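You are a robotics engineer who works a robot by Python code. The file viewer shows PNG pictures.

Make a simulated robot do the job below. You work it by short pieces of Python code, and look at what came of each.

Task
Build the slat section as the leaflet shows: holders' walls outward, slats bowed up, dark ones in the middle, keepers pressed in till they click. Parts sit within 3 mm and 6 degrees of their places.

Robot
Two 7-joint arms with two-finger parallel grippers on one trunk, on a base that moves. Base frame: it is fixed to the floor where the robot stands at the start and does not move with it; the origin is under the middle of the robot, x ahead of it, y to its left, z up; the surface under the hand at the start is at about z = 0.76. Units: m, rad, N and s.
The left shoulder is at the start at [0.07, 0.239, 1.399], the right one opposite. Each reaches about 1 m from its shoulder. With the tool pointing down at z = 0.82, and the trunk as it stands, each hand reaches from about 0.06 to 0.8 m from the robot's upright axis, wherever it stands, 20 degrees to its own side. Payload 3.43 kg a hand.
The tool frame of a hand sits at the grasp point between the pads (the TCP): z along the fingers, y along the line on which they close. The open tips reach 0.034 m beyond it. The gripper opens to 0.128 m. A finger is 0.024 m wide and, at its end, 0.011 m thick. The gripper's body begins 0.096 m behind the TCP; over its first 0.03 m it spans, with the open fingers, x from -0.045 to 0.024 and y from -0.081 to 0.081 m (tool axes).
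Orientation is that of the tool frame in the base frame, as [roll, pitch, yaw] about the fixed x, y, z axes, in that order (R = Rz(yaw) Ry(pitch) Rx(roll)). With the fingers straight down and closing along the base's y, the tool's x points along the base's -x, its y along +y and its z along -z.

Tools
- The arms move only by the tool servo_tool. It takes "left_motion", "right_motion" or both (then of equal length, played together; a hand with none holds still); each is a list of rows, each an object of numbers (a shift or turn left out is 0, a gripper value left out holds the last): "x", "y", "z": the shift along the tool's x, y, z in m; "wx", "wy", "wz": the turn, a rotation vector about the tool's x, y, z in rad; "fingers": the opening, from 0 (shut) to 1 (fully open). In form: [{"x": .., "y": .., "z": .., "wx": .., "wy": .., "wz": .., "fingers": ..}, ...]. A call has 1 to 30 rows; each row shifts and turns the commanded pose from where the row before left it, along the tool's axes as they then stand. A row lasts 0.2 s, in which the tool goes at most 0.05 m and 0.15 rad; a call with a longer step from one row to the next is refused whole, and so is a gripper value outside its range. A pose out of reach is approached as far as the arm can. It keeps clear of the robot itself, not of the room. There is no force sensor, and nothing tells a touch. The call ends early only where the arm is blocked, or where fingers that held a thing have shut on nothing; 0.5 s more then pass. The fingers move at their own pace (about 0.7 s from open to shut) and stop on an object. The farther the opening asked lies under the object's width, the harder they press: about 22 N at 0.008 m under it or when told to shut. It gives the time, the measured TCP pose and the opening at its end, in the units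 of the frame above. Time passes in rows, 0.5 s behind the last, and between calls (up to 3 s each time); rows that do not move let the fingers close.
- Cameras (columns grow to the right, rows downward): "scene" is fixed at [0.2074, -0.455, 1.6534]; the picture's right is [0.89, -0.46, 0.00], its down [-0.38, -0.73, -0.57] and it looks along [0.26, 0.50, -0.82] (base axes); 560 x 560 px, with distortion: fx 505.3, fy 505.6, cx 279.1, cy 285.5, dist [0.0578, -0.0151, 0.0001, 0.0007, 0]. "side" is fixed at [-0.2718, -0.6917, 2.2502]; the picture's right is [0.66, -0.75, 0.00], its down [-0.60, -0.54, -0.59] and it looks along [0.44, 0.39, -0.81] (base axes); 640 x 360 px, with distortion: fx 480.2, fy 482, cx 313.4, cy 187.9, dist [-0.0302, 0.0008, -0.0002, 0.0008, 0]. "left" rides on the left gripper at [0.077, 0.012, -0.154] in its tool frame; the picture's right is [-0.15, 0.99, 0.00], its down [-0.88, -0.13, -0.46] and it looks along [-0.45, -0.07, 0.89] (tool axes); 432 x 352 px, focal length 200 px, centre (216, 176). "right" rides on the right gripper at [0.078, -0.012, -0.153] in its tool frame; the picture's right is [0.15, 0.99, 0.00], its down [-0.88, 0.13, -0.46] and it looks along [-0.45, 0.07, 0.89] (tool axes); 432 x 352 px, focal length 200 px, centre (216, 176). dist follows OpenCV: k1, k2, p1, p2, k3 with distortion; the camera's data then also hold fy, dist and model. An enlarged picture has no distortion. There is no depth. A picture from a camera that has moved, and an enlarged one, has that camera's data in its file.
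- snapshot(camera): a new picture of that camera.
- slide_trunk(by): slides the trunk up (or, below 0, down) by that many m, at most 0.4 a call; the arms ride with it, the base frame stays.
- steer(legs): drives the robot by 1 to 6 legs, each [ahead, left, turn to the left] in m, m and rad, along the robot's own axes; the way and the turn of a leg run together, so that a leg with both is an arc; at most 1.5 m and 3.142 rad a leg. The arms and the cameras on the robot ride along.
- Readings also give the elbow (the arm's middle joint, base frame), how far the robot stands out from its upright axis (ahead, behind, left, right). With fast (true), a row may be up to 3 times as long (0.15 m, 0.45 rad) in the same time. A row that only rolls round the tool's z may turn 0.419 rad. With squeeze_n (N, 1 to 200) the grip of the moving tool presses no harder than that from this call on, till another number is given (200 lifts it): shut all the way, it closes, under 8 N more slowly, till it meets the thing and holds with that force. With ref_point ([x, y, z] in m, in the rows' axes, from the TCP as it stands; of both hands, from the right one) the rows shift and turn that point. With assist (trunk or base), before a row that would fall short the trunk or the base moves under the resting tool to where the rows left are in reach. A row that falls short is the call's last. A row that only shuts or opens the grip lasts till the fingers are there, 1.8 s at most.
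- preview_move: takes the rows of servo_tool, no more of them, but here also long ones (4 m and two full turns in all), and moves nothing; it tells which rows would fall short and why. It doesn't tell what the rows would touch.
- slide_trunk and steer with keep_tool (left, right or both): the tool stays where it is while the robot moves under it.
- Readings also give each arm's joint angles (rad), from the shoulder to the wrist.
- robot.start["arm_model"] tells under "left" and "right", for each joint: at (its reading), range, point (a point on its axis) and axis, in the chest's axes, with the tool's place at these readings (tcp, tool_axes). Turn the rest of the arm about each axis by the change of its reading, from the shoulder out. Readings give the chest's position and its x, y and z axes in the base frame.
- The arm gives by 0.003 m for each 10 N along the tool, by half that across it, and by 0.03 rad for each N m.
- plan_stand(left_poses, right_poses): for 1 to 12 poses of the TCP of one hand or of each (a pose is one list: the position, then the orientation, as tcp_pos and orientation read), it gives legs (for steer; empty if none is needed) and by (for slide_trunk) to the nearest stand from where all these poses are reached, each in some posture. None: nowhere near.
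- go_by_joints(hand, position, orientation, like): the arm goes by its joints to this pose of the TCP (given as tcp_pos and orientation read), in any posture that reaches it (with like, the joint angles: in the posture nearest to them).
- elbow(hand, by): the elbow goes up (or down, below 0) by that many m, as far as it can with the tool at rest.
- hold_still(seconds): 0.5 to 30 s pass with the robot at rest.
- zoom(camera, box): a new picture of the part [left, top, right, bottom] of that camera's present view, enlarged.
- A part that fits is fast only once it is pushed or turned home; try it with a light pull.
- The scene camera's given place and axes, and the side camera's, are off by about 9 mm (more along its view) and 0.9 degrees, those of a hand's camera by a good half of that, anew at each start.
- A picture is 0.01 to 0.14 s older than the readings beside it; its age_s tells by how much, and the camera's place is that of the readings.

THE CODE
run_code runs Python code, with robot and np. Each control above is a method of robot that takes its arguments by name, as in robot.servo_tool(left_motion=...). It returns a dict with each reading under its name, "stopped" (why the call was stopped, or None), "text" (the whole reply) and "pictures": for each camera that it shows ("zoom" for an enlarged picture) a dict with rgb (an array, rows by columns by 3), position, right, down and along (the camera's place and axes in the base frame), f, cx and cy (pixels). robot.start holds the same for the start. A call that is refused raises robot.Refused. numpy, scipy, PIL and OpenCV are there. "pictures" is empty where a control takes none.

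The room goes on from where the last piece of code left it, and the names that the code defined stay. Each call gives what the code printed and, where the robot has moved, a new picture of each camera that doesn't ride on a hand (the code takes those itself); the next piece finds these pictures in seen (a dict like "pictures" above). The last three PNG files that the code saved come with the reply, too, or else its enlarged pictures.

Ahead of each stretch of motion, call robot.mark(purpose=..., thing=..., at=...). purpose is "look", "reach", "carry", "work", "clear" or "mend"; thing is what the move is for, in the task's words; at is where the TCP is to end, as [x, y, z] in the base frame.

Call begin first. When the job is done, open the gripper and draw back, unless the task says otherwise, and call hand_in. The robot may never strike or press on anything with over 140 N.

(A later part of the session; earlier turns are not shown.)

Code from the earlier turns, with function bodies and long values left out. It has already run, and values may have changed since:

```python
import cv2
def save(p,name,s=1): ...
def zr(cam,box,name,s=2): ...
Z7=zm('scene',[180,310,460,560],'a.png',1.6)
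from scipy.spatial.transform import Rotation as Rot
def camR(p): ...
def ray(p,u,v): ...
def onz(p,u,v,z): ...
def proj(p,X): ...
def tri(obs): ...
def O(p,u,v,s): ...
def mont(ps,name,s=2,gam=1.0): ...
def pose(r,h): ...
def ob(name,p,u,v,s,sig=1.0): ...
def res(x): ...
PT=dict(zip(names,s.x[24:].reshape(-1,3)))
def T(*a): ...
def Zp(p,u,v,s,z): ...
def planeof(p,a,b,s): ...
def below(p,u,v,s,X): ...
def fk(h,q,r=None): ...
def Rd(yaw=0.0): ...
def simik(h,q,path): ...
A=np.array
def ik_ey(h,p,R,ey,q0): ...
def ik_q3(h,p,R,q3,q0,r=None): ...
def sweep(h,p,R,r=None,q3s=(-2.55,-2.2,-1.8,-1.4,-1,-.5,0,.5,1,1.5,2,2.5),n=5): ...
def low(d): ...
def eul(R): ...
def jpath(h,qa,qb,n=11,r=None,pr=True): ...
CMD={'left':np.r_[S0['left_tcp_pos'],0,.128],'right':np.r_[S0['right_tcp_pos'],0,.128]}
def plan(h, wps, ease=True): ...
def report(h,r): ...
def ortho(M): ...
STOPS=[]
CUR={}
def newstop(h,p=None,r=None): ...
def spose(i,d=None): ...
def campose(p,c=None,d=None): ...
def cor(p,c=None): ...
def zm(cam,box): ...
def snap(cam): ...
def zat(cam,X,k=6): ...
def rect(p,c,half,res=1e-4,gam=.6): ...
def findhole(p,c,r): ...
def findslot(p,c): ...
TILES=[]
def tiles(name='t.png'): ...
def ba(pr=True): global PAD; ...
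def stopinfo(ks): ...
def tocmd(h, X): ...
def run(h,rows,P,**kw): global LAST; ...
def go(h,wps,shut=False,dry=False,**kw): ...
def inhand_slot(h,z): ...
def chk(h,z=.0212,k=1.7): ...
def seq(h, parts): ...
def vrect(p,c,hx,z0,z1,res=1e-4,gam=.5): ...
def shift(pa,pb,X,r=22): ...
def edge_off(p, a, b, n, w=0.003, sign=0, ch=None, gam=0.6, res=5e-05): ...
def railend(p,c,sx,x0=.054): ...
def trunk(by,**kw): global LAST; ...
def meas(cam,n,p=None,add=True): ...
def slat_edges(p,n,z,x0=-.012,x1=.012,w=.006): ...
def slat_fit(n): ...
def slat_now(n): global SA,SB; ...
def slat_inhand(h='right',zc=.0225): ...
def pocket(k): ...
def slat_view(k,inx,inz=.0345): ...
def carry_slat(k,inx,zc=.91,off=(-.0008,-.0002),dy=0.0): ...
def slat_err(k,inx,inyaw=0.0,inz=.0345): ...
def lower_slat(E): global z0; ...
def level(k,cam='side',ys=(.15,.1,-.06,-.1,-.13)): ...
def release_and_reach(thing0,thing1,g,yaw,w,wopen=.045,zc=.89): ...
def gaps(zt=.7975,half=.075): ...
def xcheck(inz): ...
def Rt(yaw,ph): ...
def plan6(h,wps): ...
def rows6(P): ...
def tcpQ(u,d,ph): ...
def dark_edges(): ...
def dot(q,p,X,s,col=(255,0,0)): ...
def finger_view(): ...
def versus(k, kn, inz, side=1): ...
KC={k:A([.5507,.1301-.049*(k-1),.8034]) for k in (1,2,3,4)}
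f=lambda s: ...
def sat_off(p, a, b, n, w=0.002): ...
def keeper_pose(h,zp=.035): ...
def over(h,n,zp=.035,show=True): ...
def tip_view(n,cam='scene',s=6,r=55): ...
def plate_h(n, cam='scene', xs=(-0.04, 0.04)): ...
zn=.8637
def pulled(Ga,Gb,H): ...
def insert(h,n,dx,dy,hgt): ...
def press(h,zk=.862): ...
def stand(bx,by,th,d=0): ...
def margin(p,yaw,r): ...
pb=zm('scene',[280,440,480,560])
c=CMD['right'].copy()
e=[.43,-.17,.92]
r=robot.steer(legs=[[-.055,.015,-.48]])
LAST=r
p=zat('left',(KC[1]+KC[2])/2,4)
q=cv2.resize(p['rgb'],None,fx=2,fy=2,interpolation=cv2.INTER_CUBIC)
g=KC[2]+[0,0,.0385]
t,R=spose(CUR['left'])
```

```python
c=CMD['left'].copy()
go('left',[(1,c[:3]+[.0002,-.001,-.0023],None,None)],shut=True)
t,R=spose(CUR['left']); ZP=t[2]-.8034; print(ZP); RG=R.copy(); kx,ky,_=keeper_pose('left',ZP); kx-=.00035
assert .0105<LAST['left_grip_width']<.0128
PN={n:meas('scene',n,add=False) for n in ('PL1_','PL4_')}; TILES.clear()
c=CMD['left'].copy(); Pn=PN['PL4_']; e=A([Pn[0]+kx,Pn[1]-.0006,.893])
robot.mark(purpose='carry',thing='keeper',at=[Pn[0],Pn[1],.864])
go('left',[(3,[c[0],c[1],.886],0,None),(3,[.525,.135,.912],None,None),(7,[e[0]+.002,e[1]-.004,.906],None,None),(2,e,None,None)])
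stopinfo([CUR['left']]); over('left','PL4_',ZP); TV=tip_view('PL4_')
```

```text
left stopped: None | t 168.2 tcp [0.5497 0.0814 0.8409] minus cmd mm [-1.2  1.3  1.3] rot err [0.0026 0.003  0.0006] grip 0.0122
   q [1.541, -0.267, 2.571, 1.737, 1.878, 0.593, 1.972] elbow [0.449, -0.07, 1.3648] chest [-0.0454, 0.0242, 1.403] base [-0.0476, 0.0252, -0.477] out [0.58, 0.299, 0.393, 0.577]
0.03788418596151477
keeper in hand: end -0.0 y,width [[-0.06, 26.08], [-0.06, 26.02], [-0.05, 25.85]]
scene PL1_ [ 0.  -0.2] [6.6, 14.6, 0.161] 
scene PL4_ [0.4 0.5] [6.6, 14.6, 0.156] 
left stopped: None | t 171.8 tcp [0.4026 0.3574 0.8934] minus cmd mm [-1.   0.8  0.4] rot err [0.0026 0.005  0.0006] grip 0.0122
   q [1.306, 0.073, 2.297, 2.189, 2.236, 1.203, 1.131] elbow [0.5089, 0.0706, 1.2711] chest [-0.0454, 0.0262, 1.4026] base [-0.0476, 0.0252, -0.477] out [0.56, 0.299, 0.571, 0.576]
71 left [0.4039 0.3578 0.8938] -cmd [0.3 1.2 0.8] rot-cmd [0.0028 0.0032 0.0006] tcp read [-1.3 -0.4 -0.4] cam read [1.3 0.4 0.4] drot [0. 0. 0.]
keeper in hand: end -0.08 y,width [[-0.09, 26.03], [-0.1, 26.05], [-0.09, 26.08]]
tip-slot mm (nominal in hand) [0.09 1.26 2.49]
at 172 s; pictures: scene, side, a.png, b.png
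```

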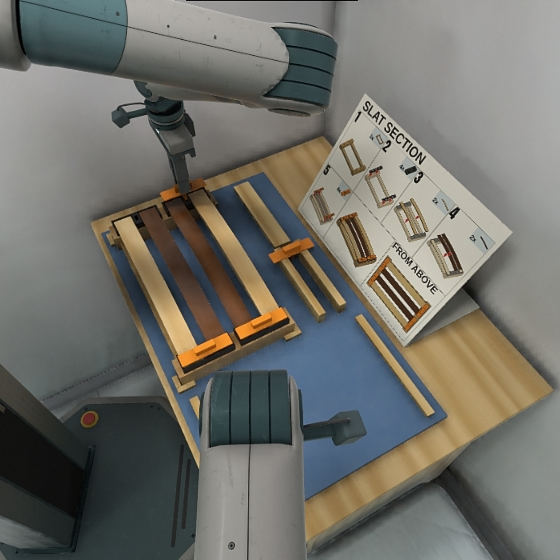

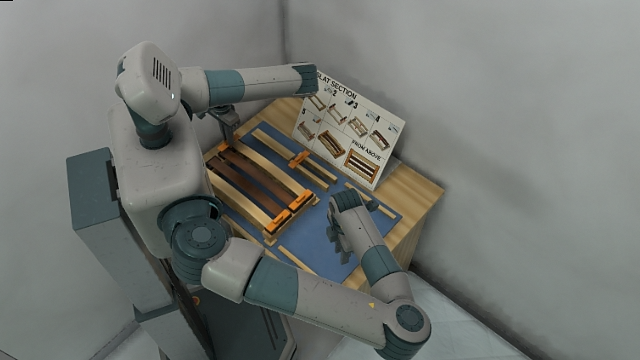

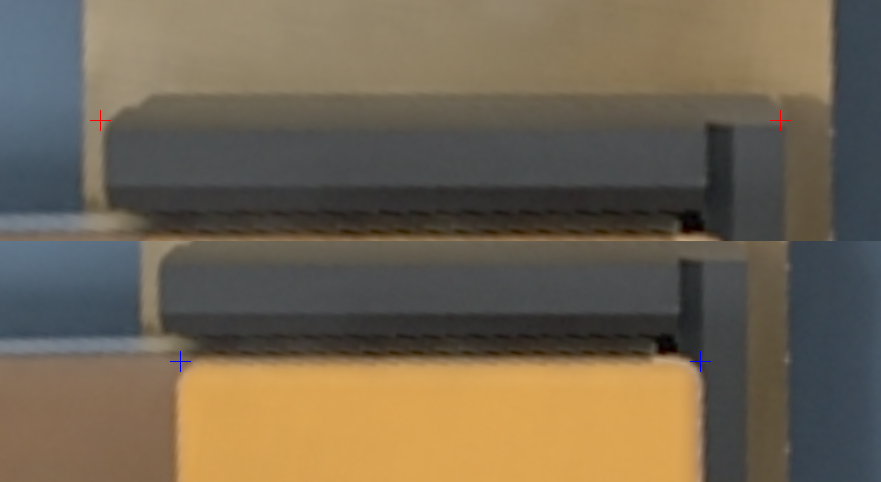

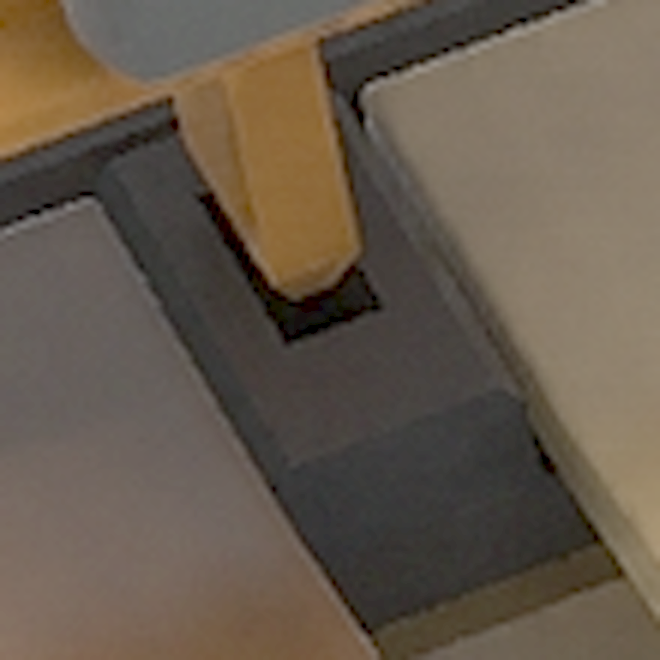

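```python
H=PT['PL4_']
def pull(h,H):
    global zn
    Ga=zat('scene',H+[0,0,.003]); zp_=spose(CUR[h])[0][2]; zn=zp_-.0005; c=CMD[h].copy()
    go(h,[(4,[c[0],c[1],zn+.005],None,None)]); Gb=zat('scene',H+[0,0,.003]); print('hand rose mm',(spose(CUR[h])[0][2]-zp_)*1e3)
    sx=np.sign(H[0]-.35)
    for nm,X,r in [('plate',H+[-.05,.013,.004],10),('plate',H+[.05,.013,.004],10),('holder',H+[sx*.052,-.017,-.015],10),('rail',H+[sx*.062,.02,-.017],10)]: print(nm,shift(Ga,Gb,X,r))
    mont([Ga['rgb'][140:420,60:520],Gb['rgb'][140:420,60:520]],'a.png',1.6,.6)
if insert('left','PL4_',-.0003,-.0008,.0025):
    press('left'); plate_h('PL4_'); pull('left',H)
else: TV=tip_view('PL4_')
```

```text
left stopped: None | t 173.1 tcp [0.4039 0.3577 0.8863] minus cmd mm [0.6 1.9 0.3] rot err [0.0026 0.005  0.0006] grip 0.0122
   q [1.293, 0.072, 2.306, 2.173, 2.248, 1.196, 1.136] elbow [0.5046, 0.0709, 1.2658] chest [-0.0454, 0.0261, 1.4026] base [-0.0476, 0.0252, -0.477] out [0.558, 0.299, 0.57, 0.576]
entered mm 4.751222352733787
left stopped: None | t 174.9 tcp [0.4036 0.3586 0.864 ] minus cmd mm [ 0.3  2.8 14. ] rot err [ 0.0036 -0.002   0.0016] grip 0.0121
   q [1.218, 0.042, 2.293, 2.119, 2.281, 1.223, 1.199] elbow [0.4909, 0.0633, 1.2332] chest [-0.0491, 0.0231, 1.4027] base [-0.0476, 0.0252, -0.477] out [0.55, 0.299, 0.57, 0.579]
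PL4_ plate top over holder, mm [np.float64(3.92), np.float64(4.03)]
left stopped: None | t 176.3 tcp [0.4036 0.3576 0.8665] minus cmd mm [ 0.3  1.8 -2.2] rot err [0.0036 0.     0.0026] grip 0.0123
   q [1.227, 0.035, 2.292, 2.136, 2.283, 1.227, 1.192] elbow [0.4921, 0.0625, 1.2384] chest [-0.045, 0.026, 1.4007] base [-0.0476, 0.0252, -0.477] out [0.553, 0.299, 0.57, 0.576]
hand rose mm 2.8393612682369174
plate (array([-0.73, -3.99]), 'as z mm', 2.06)
plate (array([-0.45, -3.95]), 'as z mm', 2.04)
holder (array([ 0.14, -3.24]), 'as z mm', 1.7)
rail (array([-0.57, -4.03]), 'as z mm', 2.16)
at 176 s; pictures: scene, side, a.png
```

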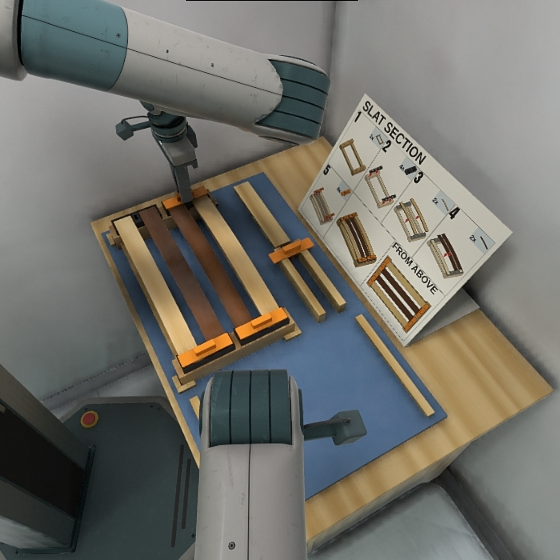

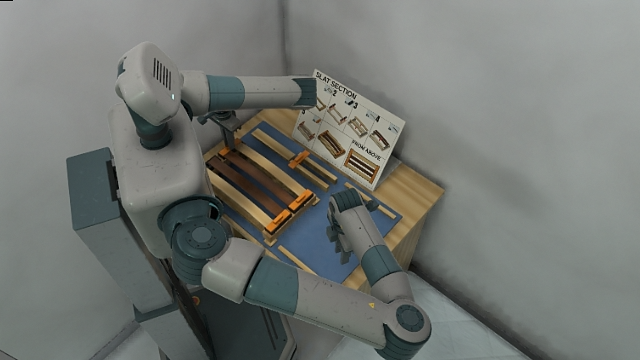

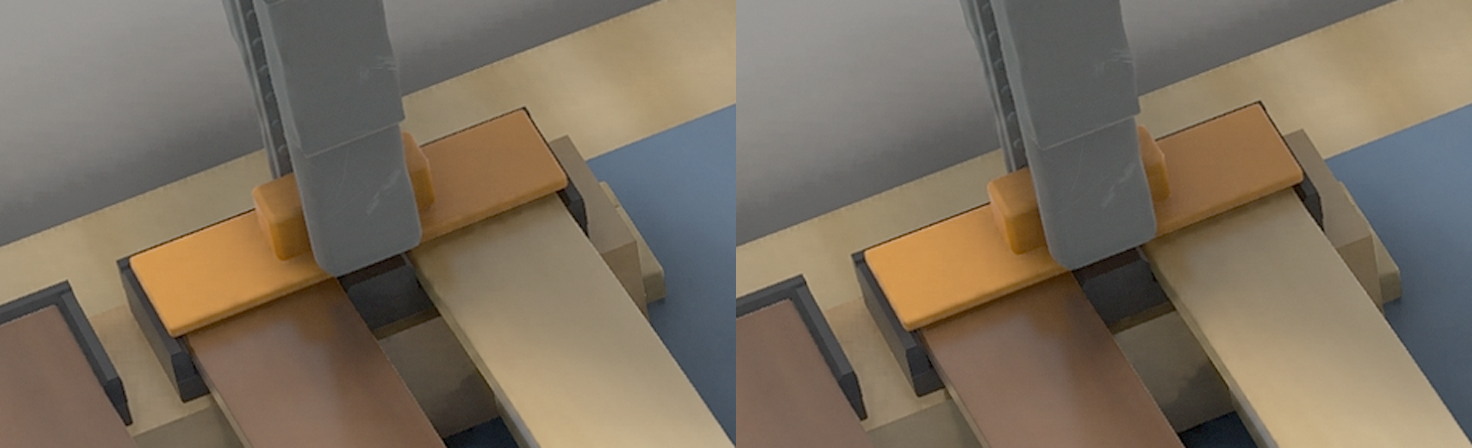

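```python
c=CMD['left'].copy()
robot.mark(purpose='clear',thing='keeper',at=[c[0],c[1],.889])
run('left',*seq('left',[[(2,[c[0],c[1],zn-.0005],None,None)],.022,[(2,[c[0],c[1]-.001,.889],None,None)]]))
g=KC[1]+[.0001,-.001,.0358]
robot.mark(purpose='reach',thing='keeper',at=list(g))
go('left',[(4,[.475,.245,.896],0,None),(4,[g[0]-.001,g[1]+.002,.872],None,None),(4,g,None,None)],shut=True)
t,R=spose(CUR['left']); ZP=t[2]-.8034; print(ZP); kx,ky,_=keeper_pose('left',ZP); kx-=.00035
assert .0105<LAST['left_grip_width']<.0128
Pn=meas('scene','PL1_',add=False); TILES.clear(); plate_h('PL4_')
c=CMD['left'].copy(); e=A([Pn[0]+kx-.0003,Pn[1]-.0012,.893])
robot.mark(purpose='carry',thing='keeper',at=[Pn[0],Pn[1],.864])
go('left',[(3,[c[0],c[1],.886],0,None),(3,[.505,.165,.914],None,None),(7,[e[0]+.003,e[1]-.004,.908],None,None),(2,e,None,None)])
stopinfo([CUR['left']]); over('left','PL1_',ZP); TV=tip_view('PL1_')
```

```text
left stopped: None | t 177.9 tcp [0.4012 0.3574 0.8881] minus cmd mm [-2.1  2.6 -0.9] rot err [0.0016 0.     0.0026] grip 0.0221
   q [1.26, 0.038, 2.264, 2.185, 2.251, 1.253, 1.175] elbow [0.4974, 0.0598, 1.2505] chest [-0.0454, 0.0259, 1.4008] base [-0.0476, 0.0252, -0.477] out [0.557, 0.299, 0.569, 0.576]
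left stopped: None | t 181.2 tcp [0.5506 0.131  0.8394] minus cmd mm [-0.2  1.9  0.2] rot err [0.0036 0.     0.0036] grip 0.012
   q [1.44, -0.293, 2.382, 1.772, 1.965, 0.785, 1.927] elbow [0.4381, -0.0715, 1.3273] chest [-0.0453, 0.0248, 1.4006] base [-0.0476, 0.0252, -0.477] out [0.568, 0.299, 0.437, 0.577]
0.035692521233794294
keeper in hand: end 0.35 y,width [[-0.18, 25.9], [-0.14, 25.88], [-0.06, 25.73]]
scene PL1_ [-0.3 -0.1] [6.6, 14.6, 0.169] 
PL4_ plate top over holder, mm [np.float64(4.08), np.float64(4.25)]
Traceback (most recent call last):
  File "code91", line 13, in <module>
    go('left',[(3,[c[0],c[1],.886],0,None),(3,[.505,.165,.914],None,None),(7,[e[0]+.003,e[1]-.004,.908],None,None),(2,e,None,None)])
    ~~^^^^^^^^^^^^^^^^^^^^^^^^^^^^^^^^^^^^^^^^^^^^^^^^^^^^^^^^^^^^^^^^^^^^^^^^^^^^^^^^^^^^^^^^^^^^^^^^^^^^^^^^^^^^^^^^^^^^^^^^^^^^^^
  File "code22", line 18, in go
    return run(h,rows,P,**kw)
  File "code22", line 7, in run
    assert ms<=.05 and mw<=.15 and len(rows)<=30,(ms,mw,len(rows))
           ^^^^^^^^^^^^^^^^^^^^^^^^^^^^^^^^^^^^^
AssertionError: (np.float64(0.05354695402728138), 0.0, 15)
at 181 s; pictures: scene, side, 687_zoom.png, 688_zoom.png, 689_zoom.png
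```

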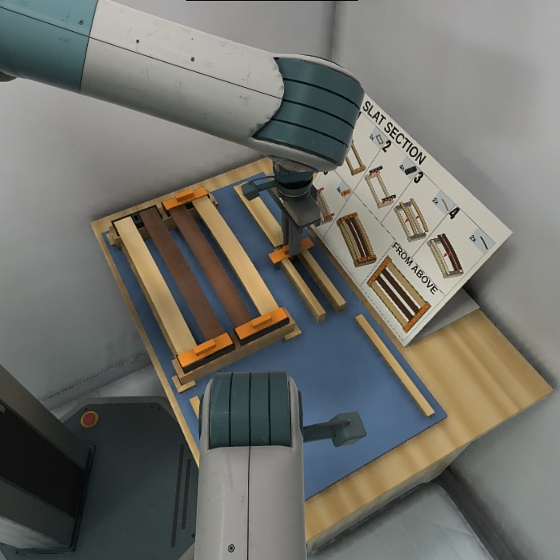

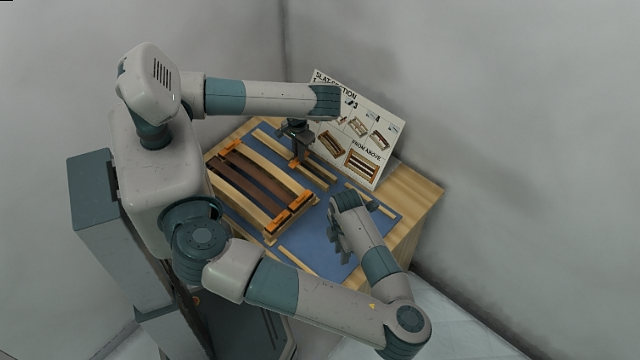

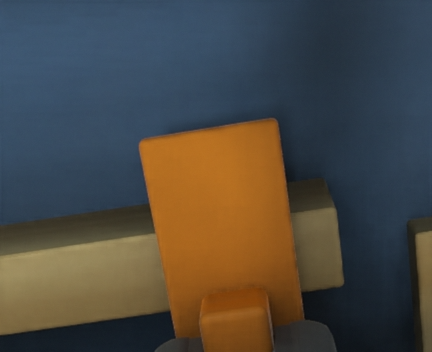

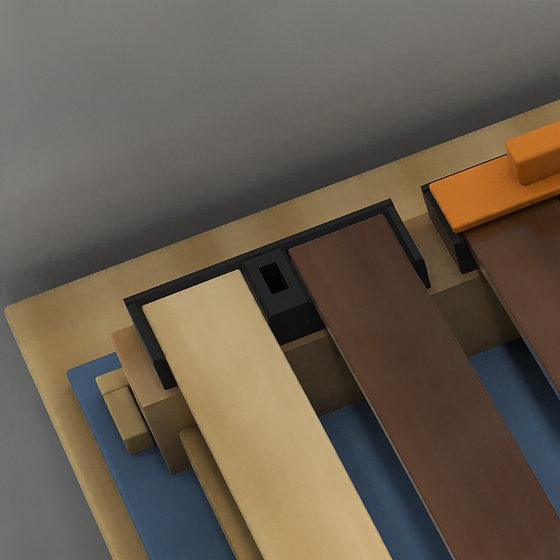

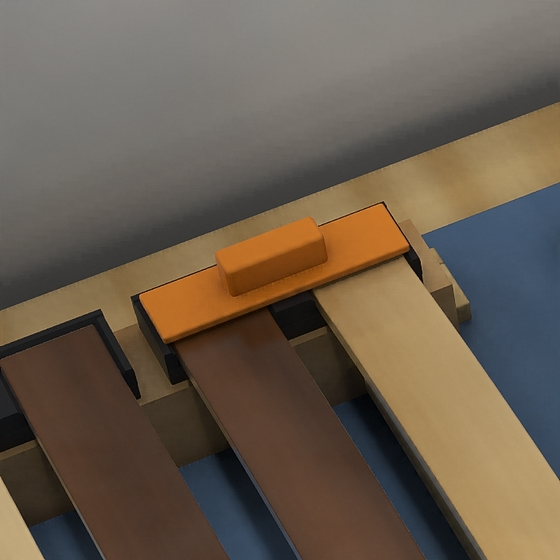

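```python
e[1]-=.0004
go('left',[(3,[c[0],c[1],.886],0,None),(3,[.51,.16,.914],None,None),(9,[e[0]+.003,e[1]-.004,.908],None,None),(2,e,None,None)])
stopinfo([CUR['left']]); over('left','PL1_',ZP); TV=tip_view('PL1_')
```

```text
left stopped: None | t 185.2 tcp [0.2875 0.3567 0.8922] minus cmd mm [ 0.7  1.3 -0.8] rot err [0.0036 0.001  0.0026] grip 0.012
   q [1.066, 0.037, 2.365, 2.395, 2.463, 1.508, 0.949] elbow [0.4626, 0.0734, 1.1762] chest [-0.0463, 0.0263, 1.4032] base [-0.0476, 0.0252, -0.477] out [0.53, 0.299, 0.516, 0.576]
77 left [0.2872 0.3568 0.893 ] -cmd [ 0.4  1.5 -0. ] rot-cmd [0.0027 0.0015 0.0022] tcp read [ 0.3 -0.1 -0.8] cam read [-0.3  0.1  0.8] drot [0. 0. 0.]
keeper in hand: end 0.3 y,width [[-0.08, 25.8], [-0.04, 25.83], [0.0, 25.85]]
tip-slot mm (nominal in hand) [-0.26 -0.07  3.89]
at 185 s; pictures: scene, side, a.png, b.png
```

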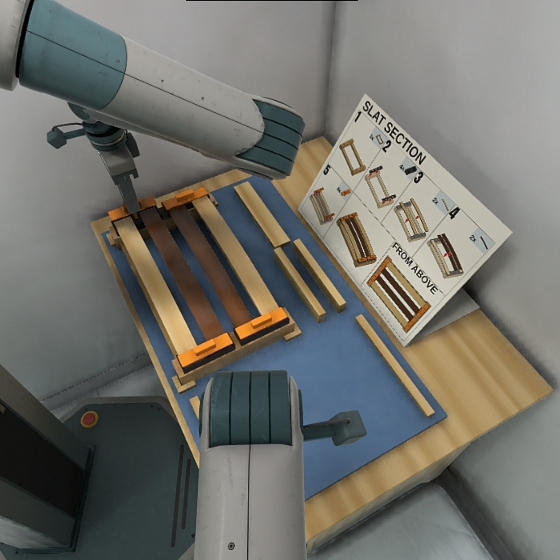

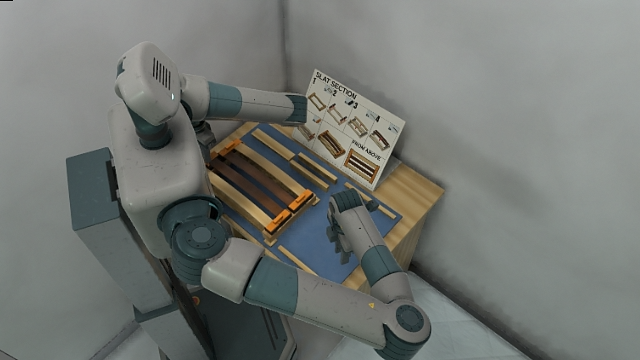

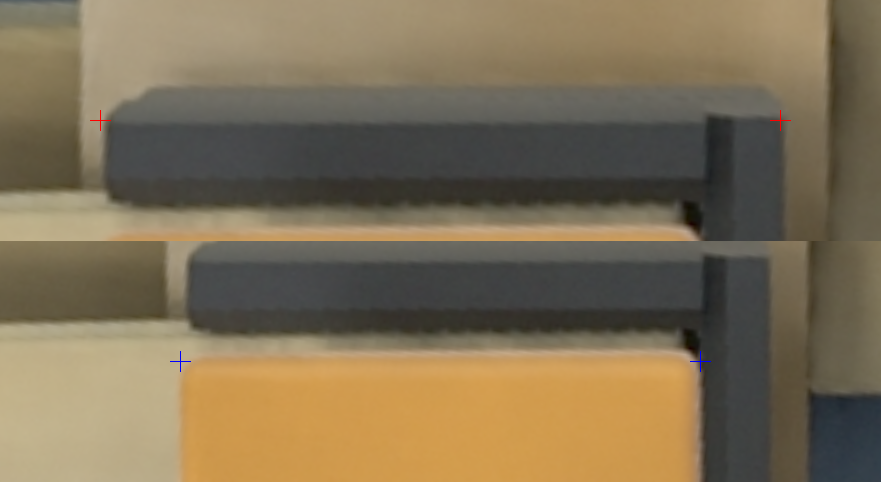

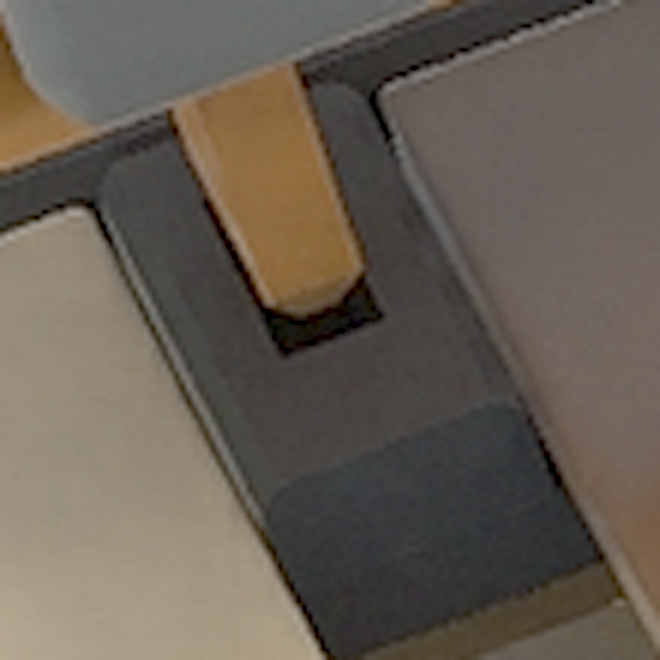

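```python
H=PT['PL1_']
if insert('left','PL1_',.0002,.0004,.0039):
    press('left'); plate_h('PL1_'); pull('left',H)
else: TV=tip_view('PL1_')
```

```text
left stopped: None | t 186.6 tcp [0.287  0.3573 0.8839] minus cmd mm [-0.   1.5 -0.7] rot err [0.0016 0.001  0.0026] grip 0.012
   q [1.058, 0.035, 2.375, 2.372, 2.475, 1.494, 0.958] elbow [0.4601, 0.0771, 1.1723] chest [-0.0463, 0.0263, 1.4032] base [-0.0476, 0.0252, -0.477] out [0.53, 0.299, 0.517, 0.576]
entered mm 4.877807288697038
left stopped: None | t 188.4 tcp [0.2876 0.3579 0.8637] minus cmd mm [ 0.6  2.1 13.7] rot err [ 0.0036 -0.001   0.0046] grip 0.012
   q [0.997, -0.012, 2.36, 2.32, 2.515, 1.503, 1.038] elbow [0.441, 0.0619, 1.15] chest [-0.048, 0.0225, 1.4019] base [-0.0475, 0.0252, -0.477] out [0.53, 0.299, 0.516, 0.579]
PL1_ plate top over holder, mm [np.float64(3.04), np.float64(3.37)]
left stopped: None | t 189.6 tcp [0.2863 0.3571 0.8655] minus cmd mm [-0.7  1.3 -2.9] rot err [0.0016 0.001  0.0046] grip 0.012
   q [0.998, -0.014, 2.361, 2.332, 2.515, 1.51, 1.03] elbow [0.4415, 0.0648, 1.15] chest [-0.0451, 0.0252, 1.401] base [-0.0476, 0.0252, -0.477] out [0.53, 0.299, 0.516, 0.576]
hand rose mm 1.419062732427867
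plate (array([-1.08, -1.  ]), 'as z mm', 0.67)
plate (array([-0.8 , -1.12]), 'as z mm', 0.67)
holder (array([-1.03, -0.8 ]), 'as z mm', 0.59)
rail None
at 190 s; pictures: scene, side, a.png
```

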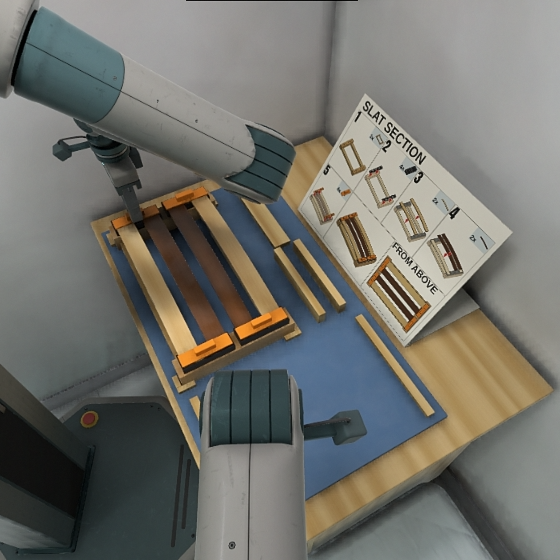

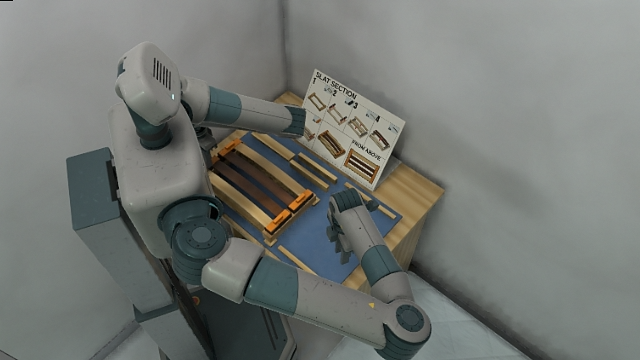

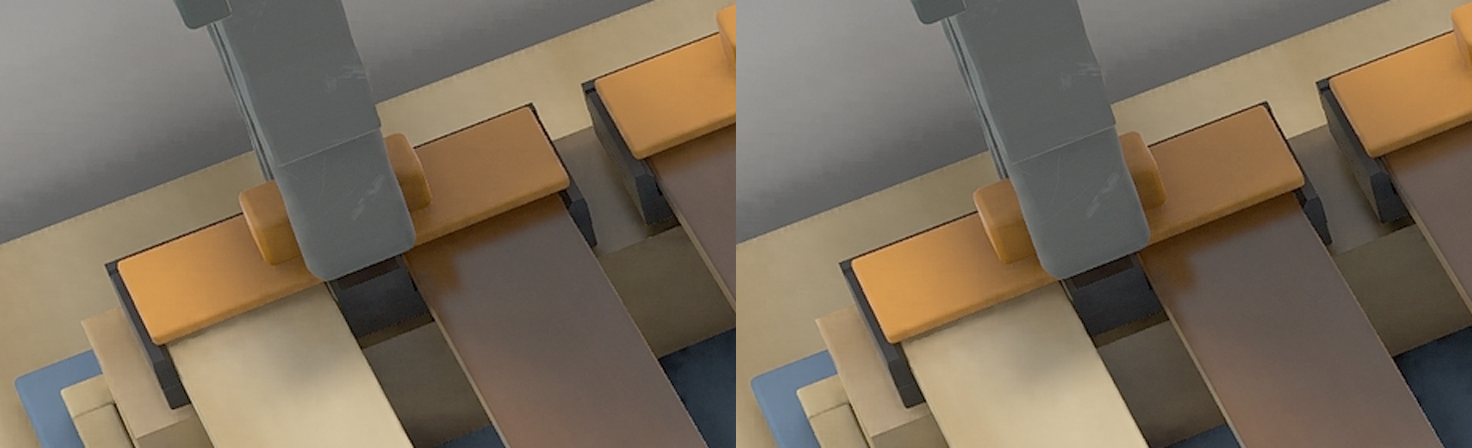

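```python
c=CMD['left'].copy(); e=[.44,.30,1.03]
robot.mark(purpose='clear',thing='keeper',at=e)
rows,P=seq('left',[[(2,[c[0],c[1],zn-.0003],None,None)],.028,[(2,[c[0]+.002,c[1]-.001,.89],None,None),(8,e,None,.128)]])
rr=[{} for _ in rows[:-6]]+[{'fingers':float(w)} for w in np.linspace(.35,1,6)]; rr=[{'x':0.0,**r} for r in rr]
pv=robot.preview_move(left_motion=rows,right_motion=rr)['text']; print(pv); assert 'every row is in reach' in pv
r=robot.servo_tool(left_motion=rows,right_motion=rr); LAST=r; CMD['left']=P[-1].copy(); report('left',r); newstop('left'); print(r['right_grip_width'])
for n in ('PL1_','PL4_','PR1_','PR4_'):
    plate_h(n); H=PT[n]; p=zat('scene',H); X=H+[.05,0,.0035]; print('   x off mm',round(1e3*sat_off(p,X-[0,.008,0],X+[0,.008,0],[1,0,0],.003),2))
for k in range(4): level(k,'scene',(.14,.08,0,-.08,-.14))
mont([zat('scene',[.346,.16,.82],2.4)],'a.png',1.7,.8); mont([zat('scene',(PT['PL1_']+PT['PL4_'])/2,4.3),zat('scene',(PT['PR1_']+PT['PR4_'])/2,3.8)],'b.png',1.3,.6); mont([zat('side',[.346,.16,.82],3)],'c.png',1.6,.8)
```

```text
every row is in reach
left stopped: None | t 193.1 tcp [0.4404 0.3011 1.0294] minus cmd mm [ 0.4  1.1 -0.6] rot err [0.0056 0.007  0.0036] grip 0.1277
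   q [1.473, -0.159, 1.965, 2.382, 1.941, 1.363, 1.346] elbow [0.481, -0.0228, 1.351] chest [-0.0452, 0.0247, 1.4013] base [-0.0476, 0.0252, -0.477] out [0.58, 0.299, 0.547, 0.576]
0.128
PL1_ plate top over holder, mm [np.float64(2.94), np.float64(3.4)]
   x off mm -0.63
PL4_ plate top over holder, mm [np.float64(4.03), np.float64(4.3)]
   x off mm -0.8
PR1_ plate top over holder, mm [np.float64(1.53), np.float64(2.95)]
   x off mm 0.75
PR4_ plate top over holder, mm [np.float64(3.04), np.float64(3.18)]
   x off mm 0.77
scene [(0.14, -0.8, 0.004), (0.08, -0.7, 0.015), (0, -0.2, 0.016), (-0.08, 0.5, 0.012), (-0.14, 0.9, 0.014)]
scene [(0.14, -1.2, 0.001), (0.08, -0.3, 0.012), (0, 0.2, 0.014), (-0.08, 0.9, 0.01), (-0.14, 1.3, 0.01)]
scene [(0.14, -1.0, 0.001), (0.08, -0.4, 0.011), (0, -0.2, 0.014), (-0.08, 0.0, 0.013), (-0.14, 0.2, 0.01)]
scene [(0.14, -1.1, 0.002), (0.08, 0.1, 0.01), (0, 0.5, 0.015), (-0.08, 0.8, 0.017), (-0.14, 1.1, 0.016)]
at 193 s; pictures: scene, side, a.png, b.png, c.png
```

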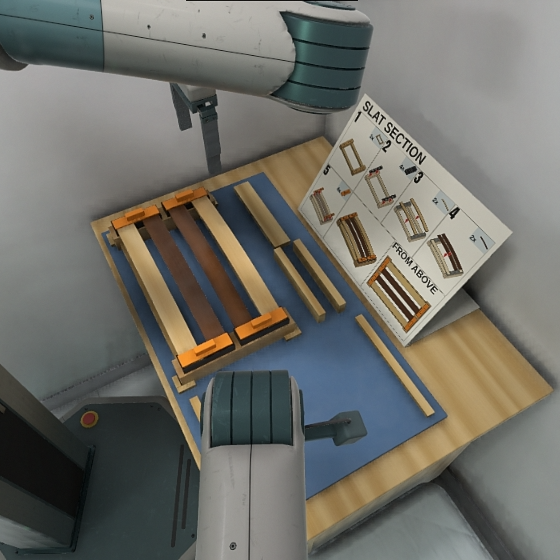

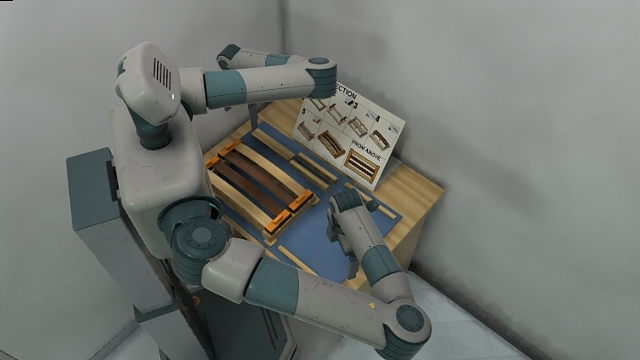

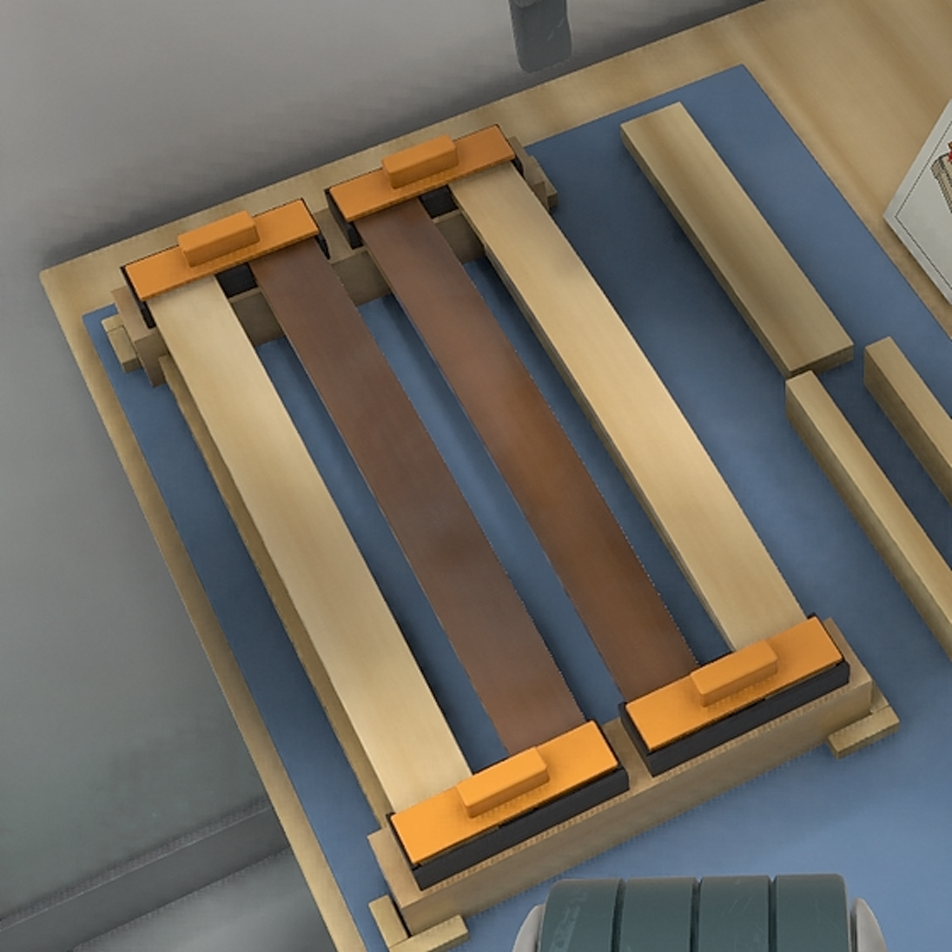

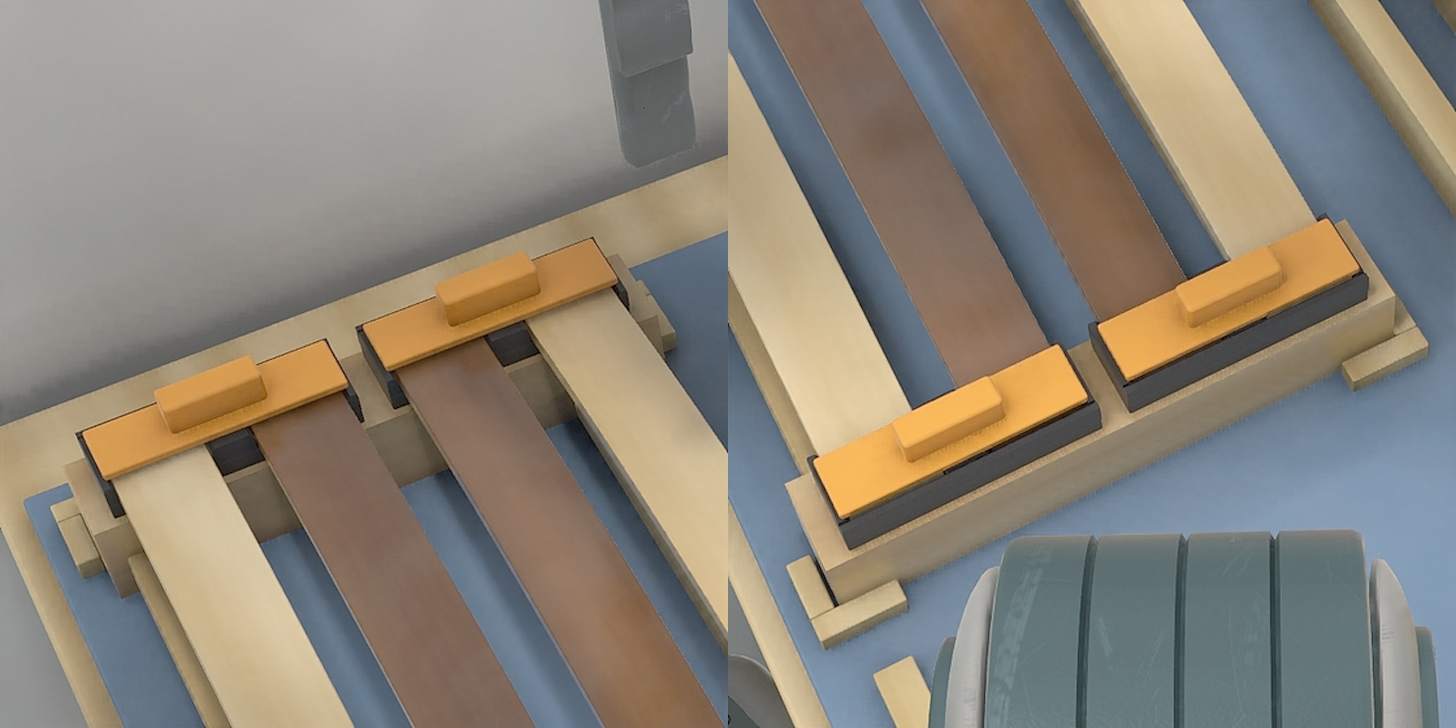

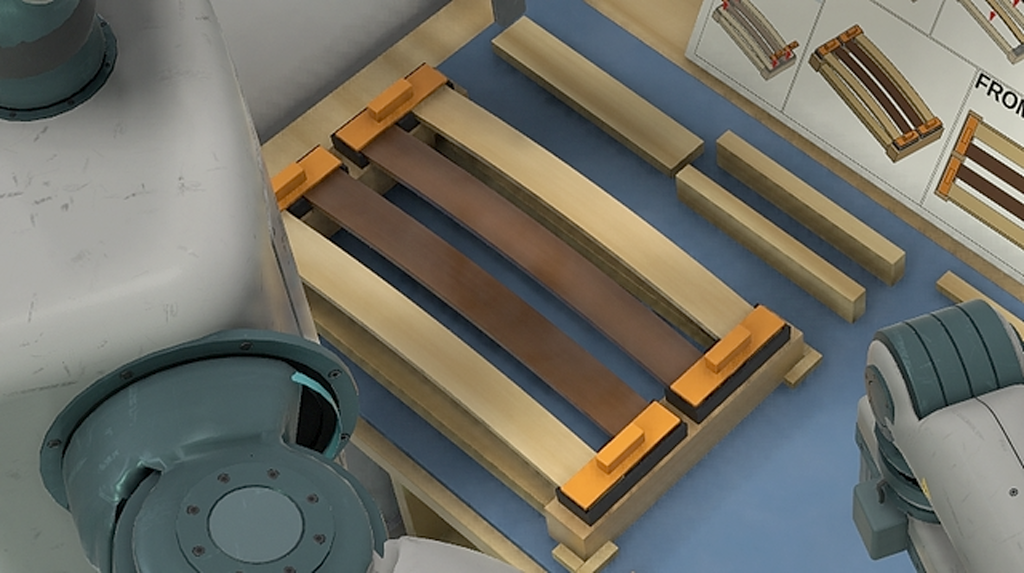

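Request:
hand_in()

```text
Handed in.
```

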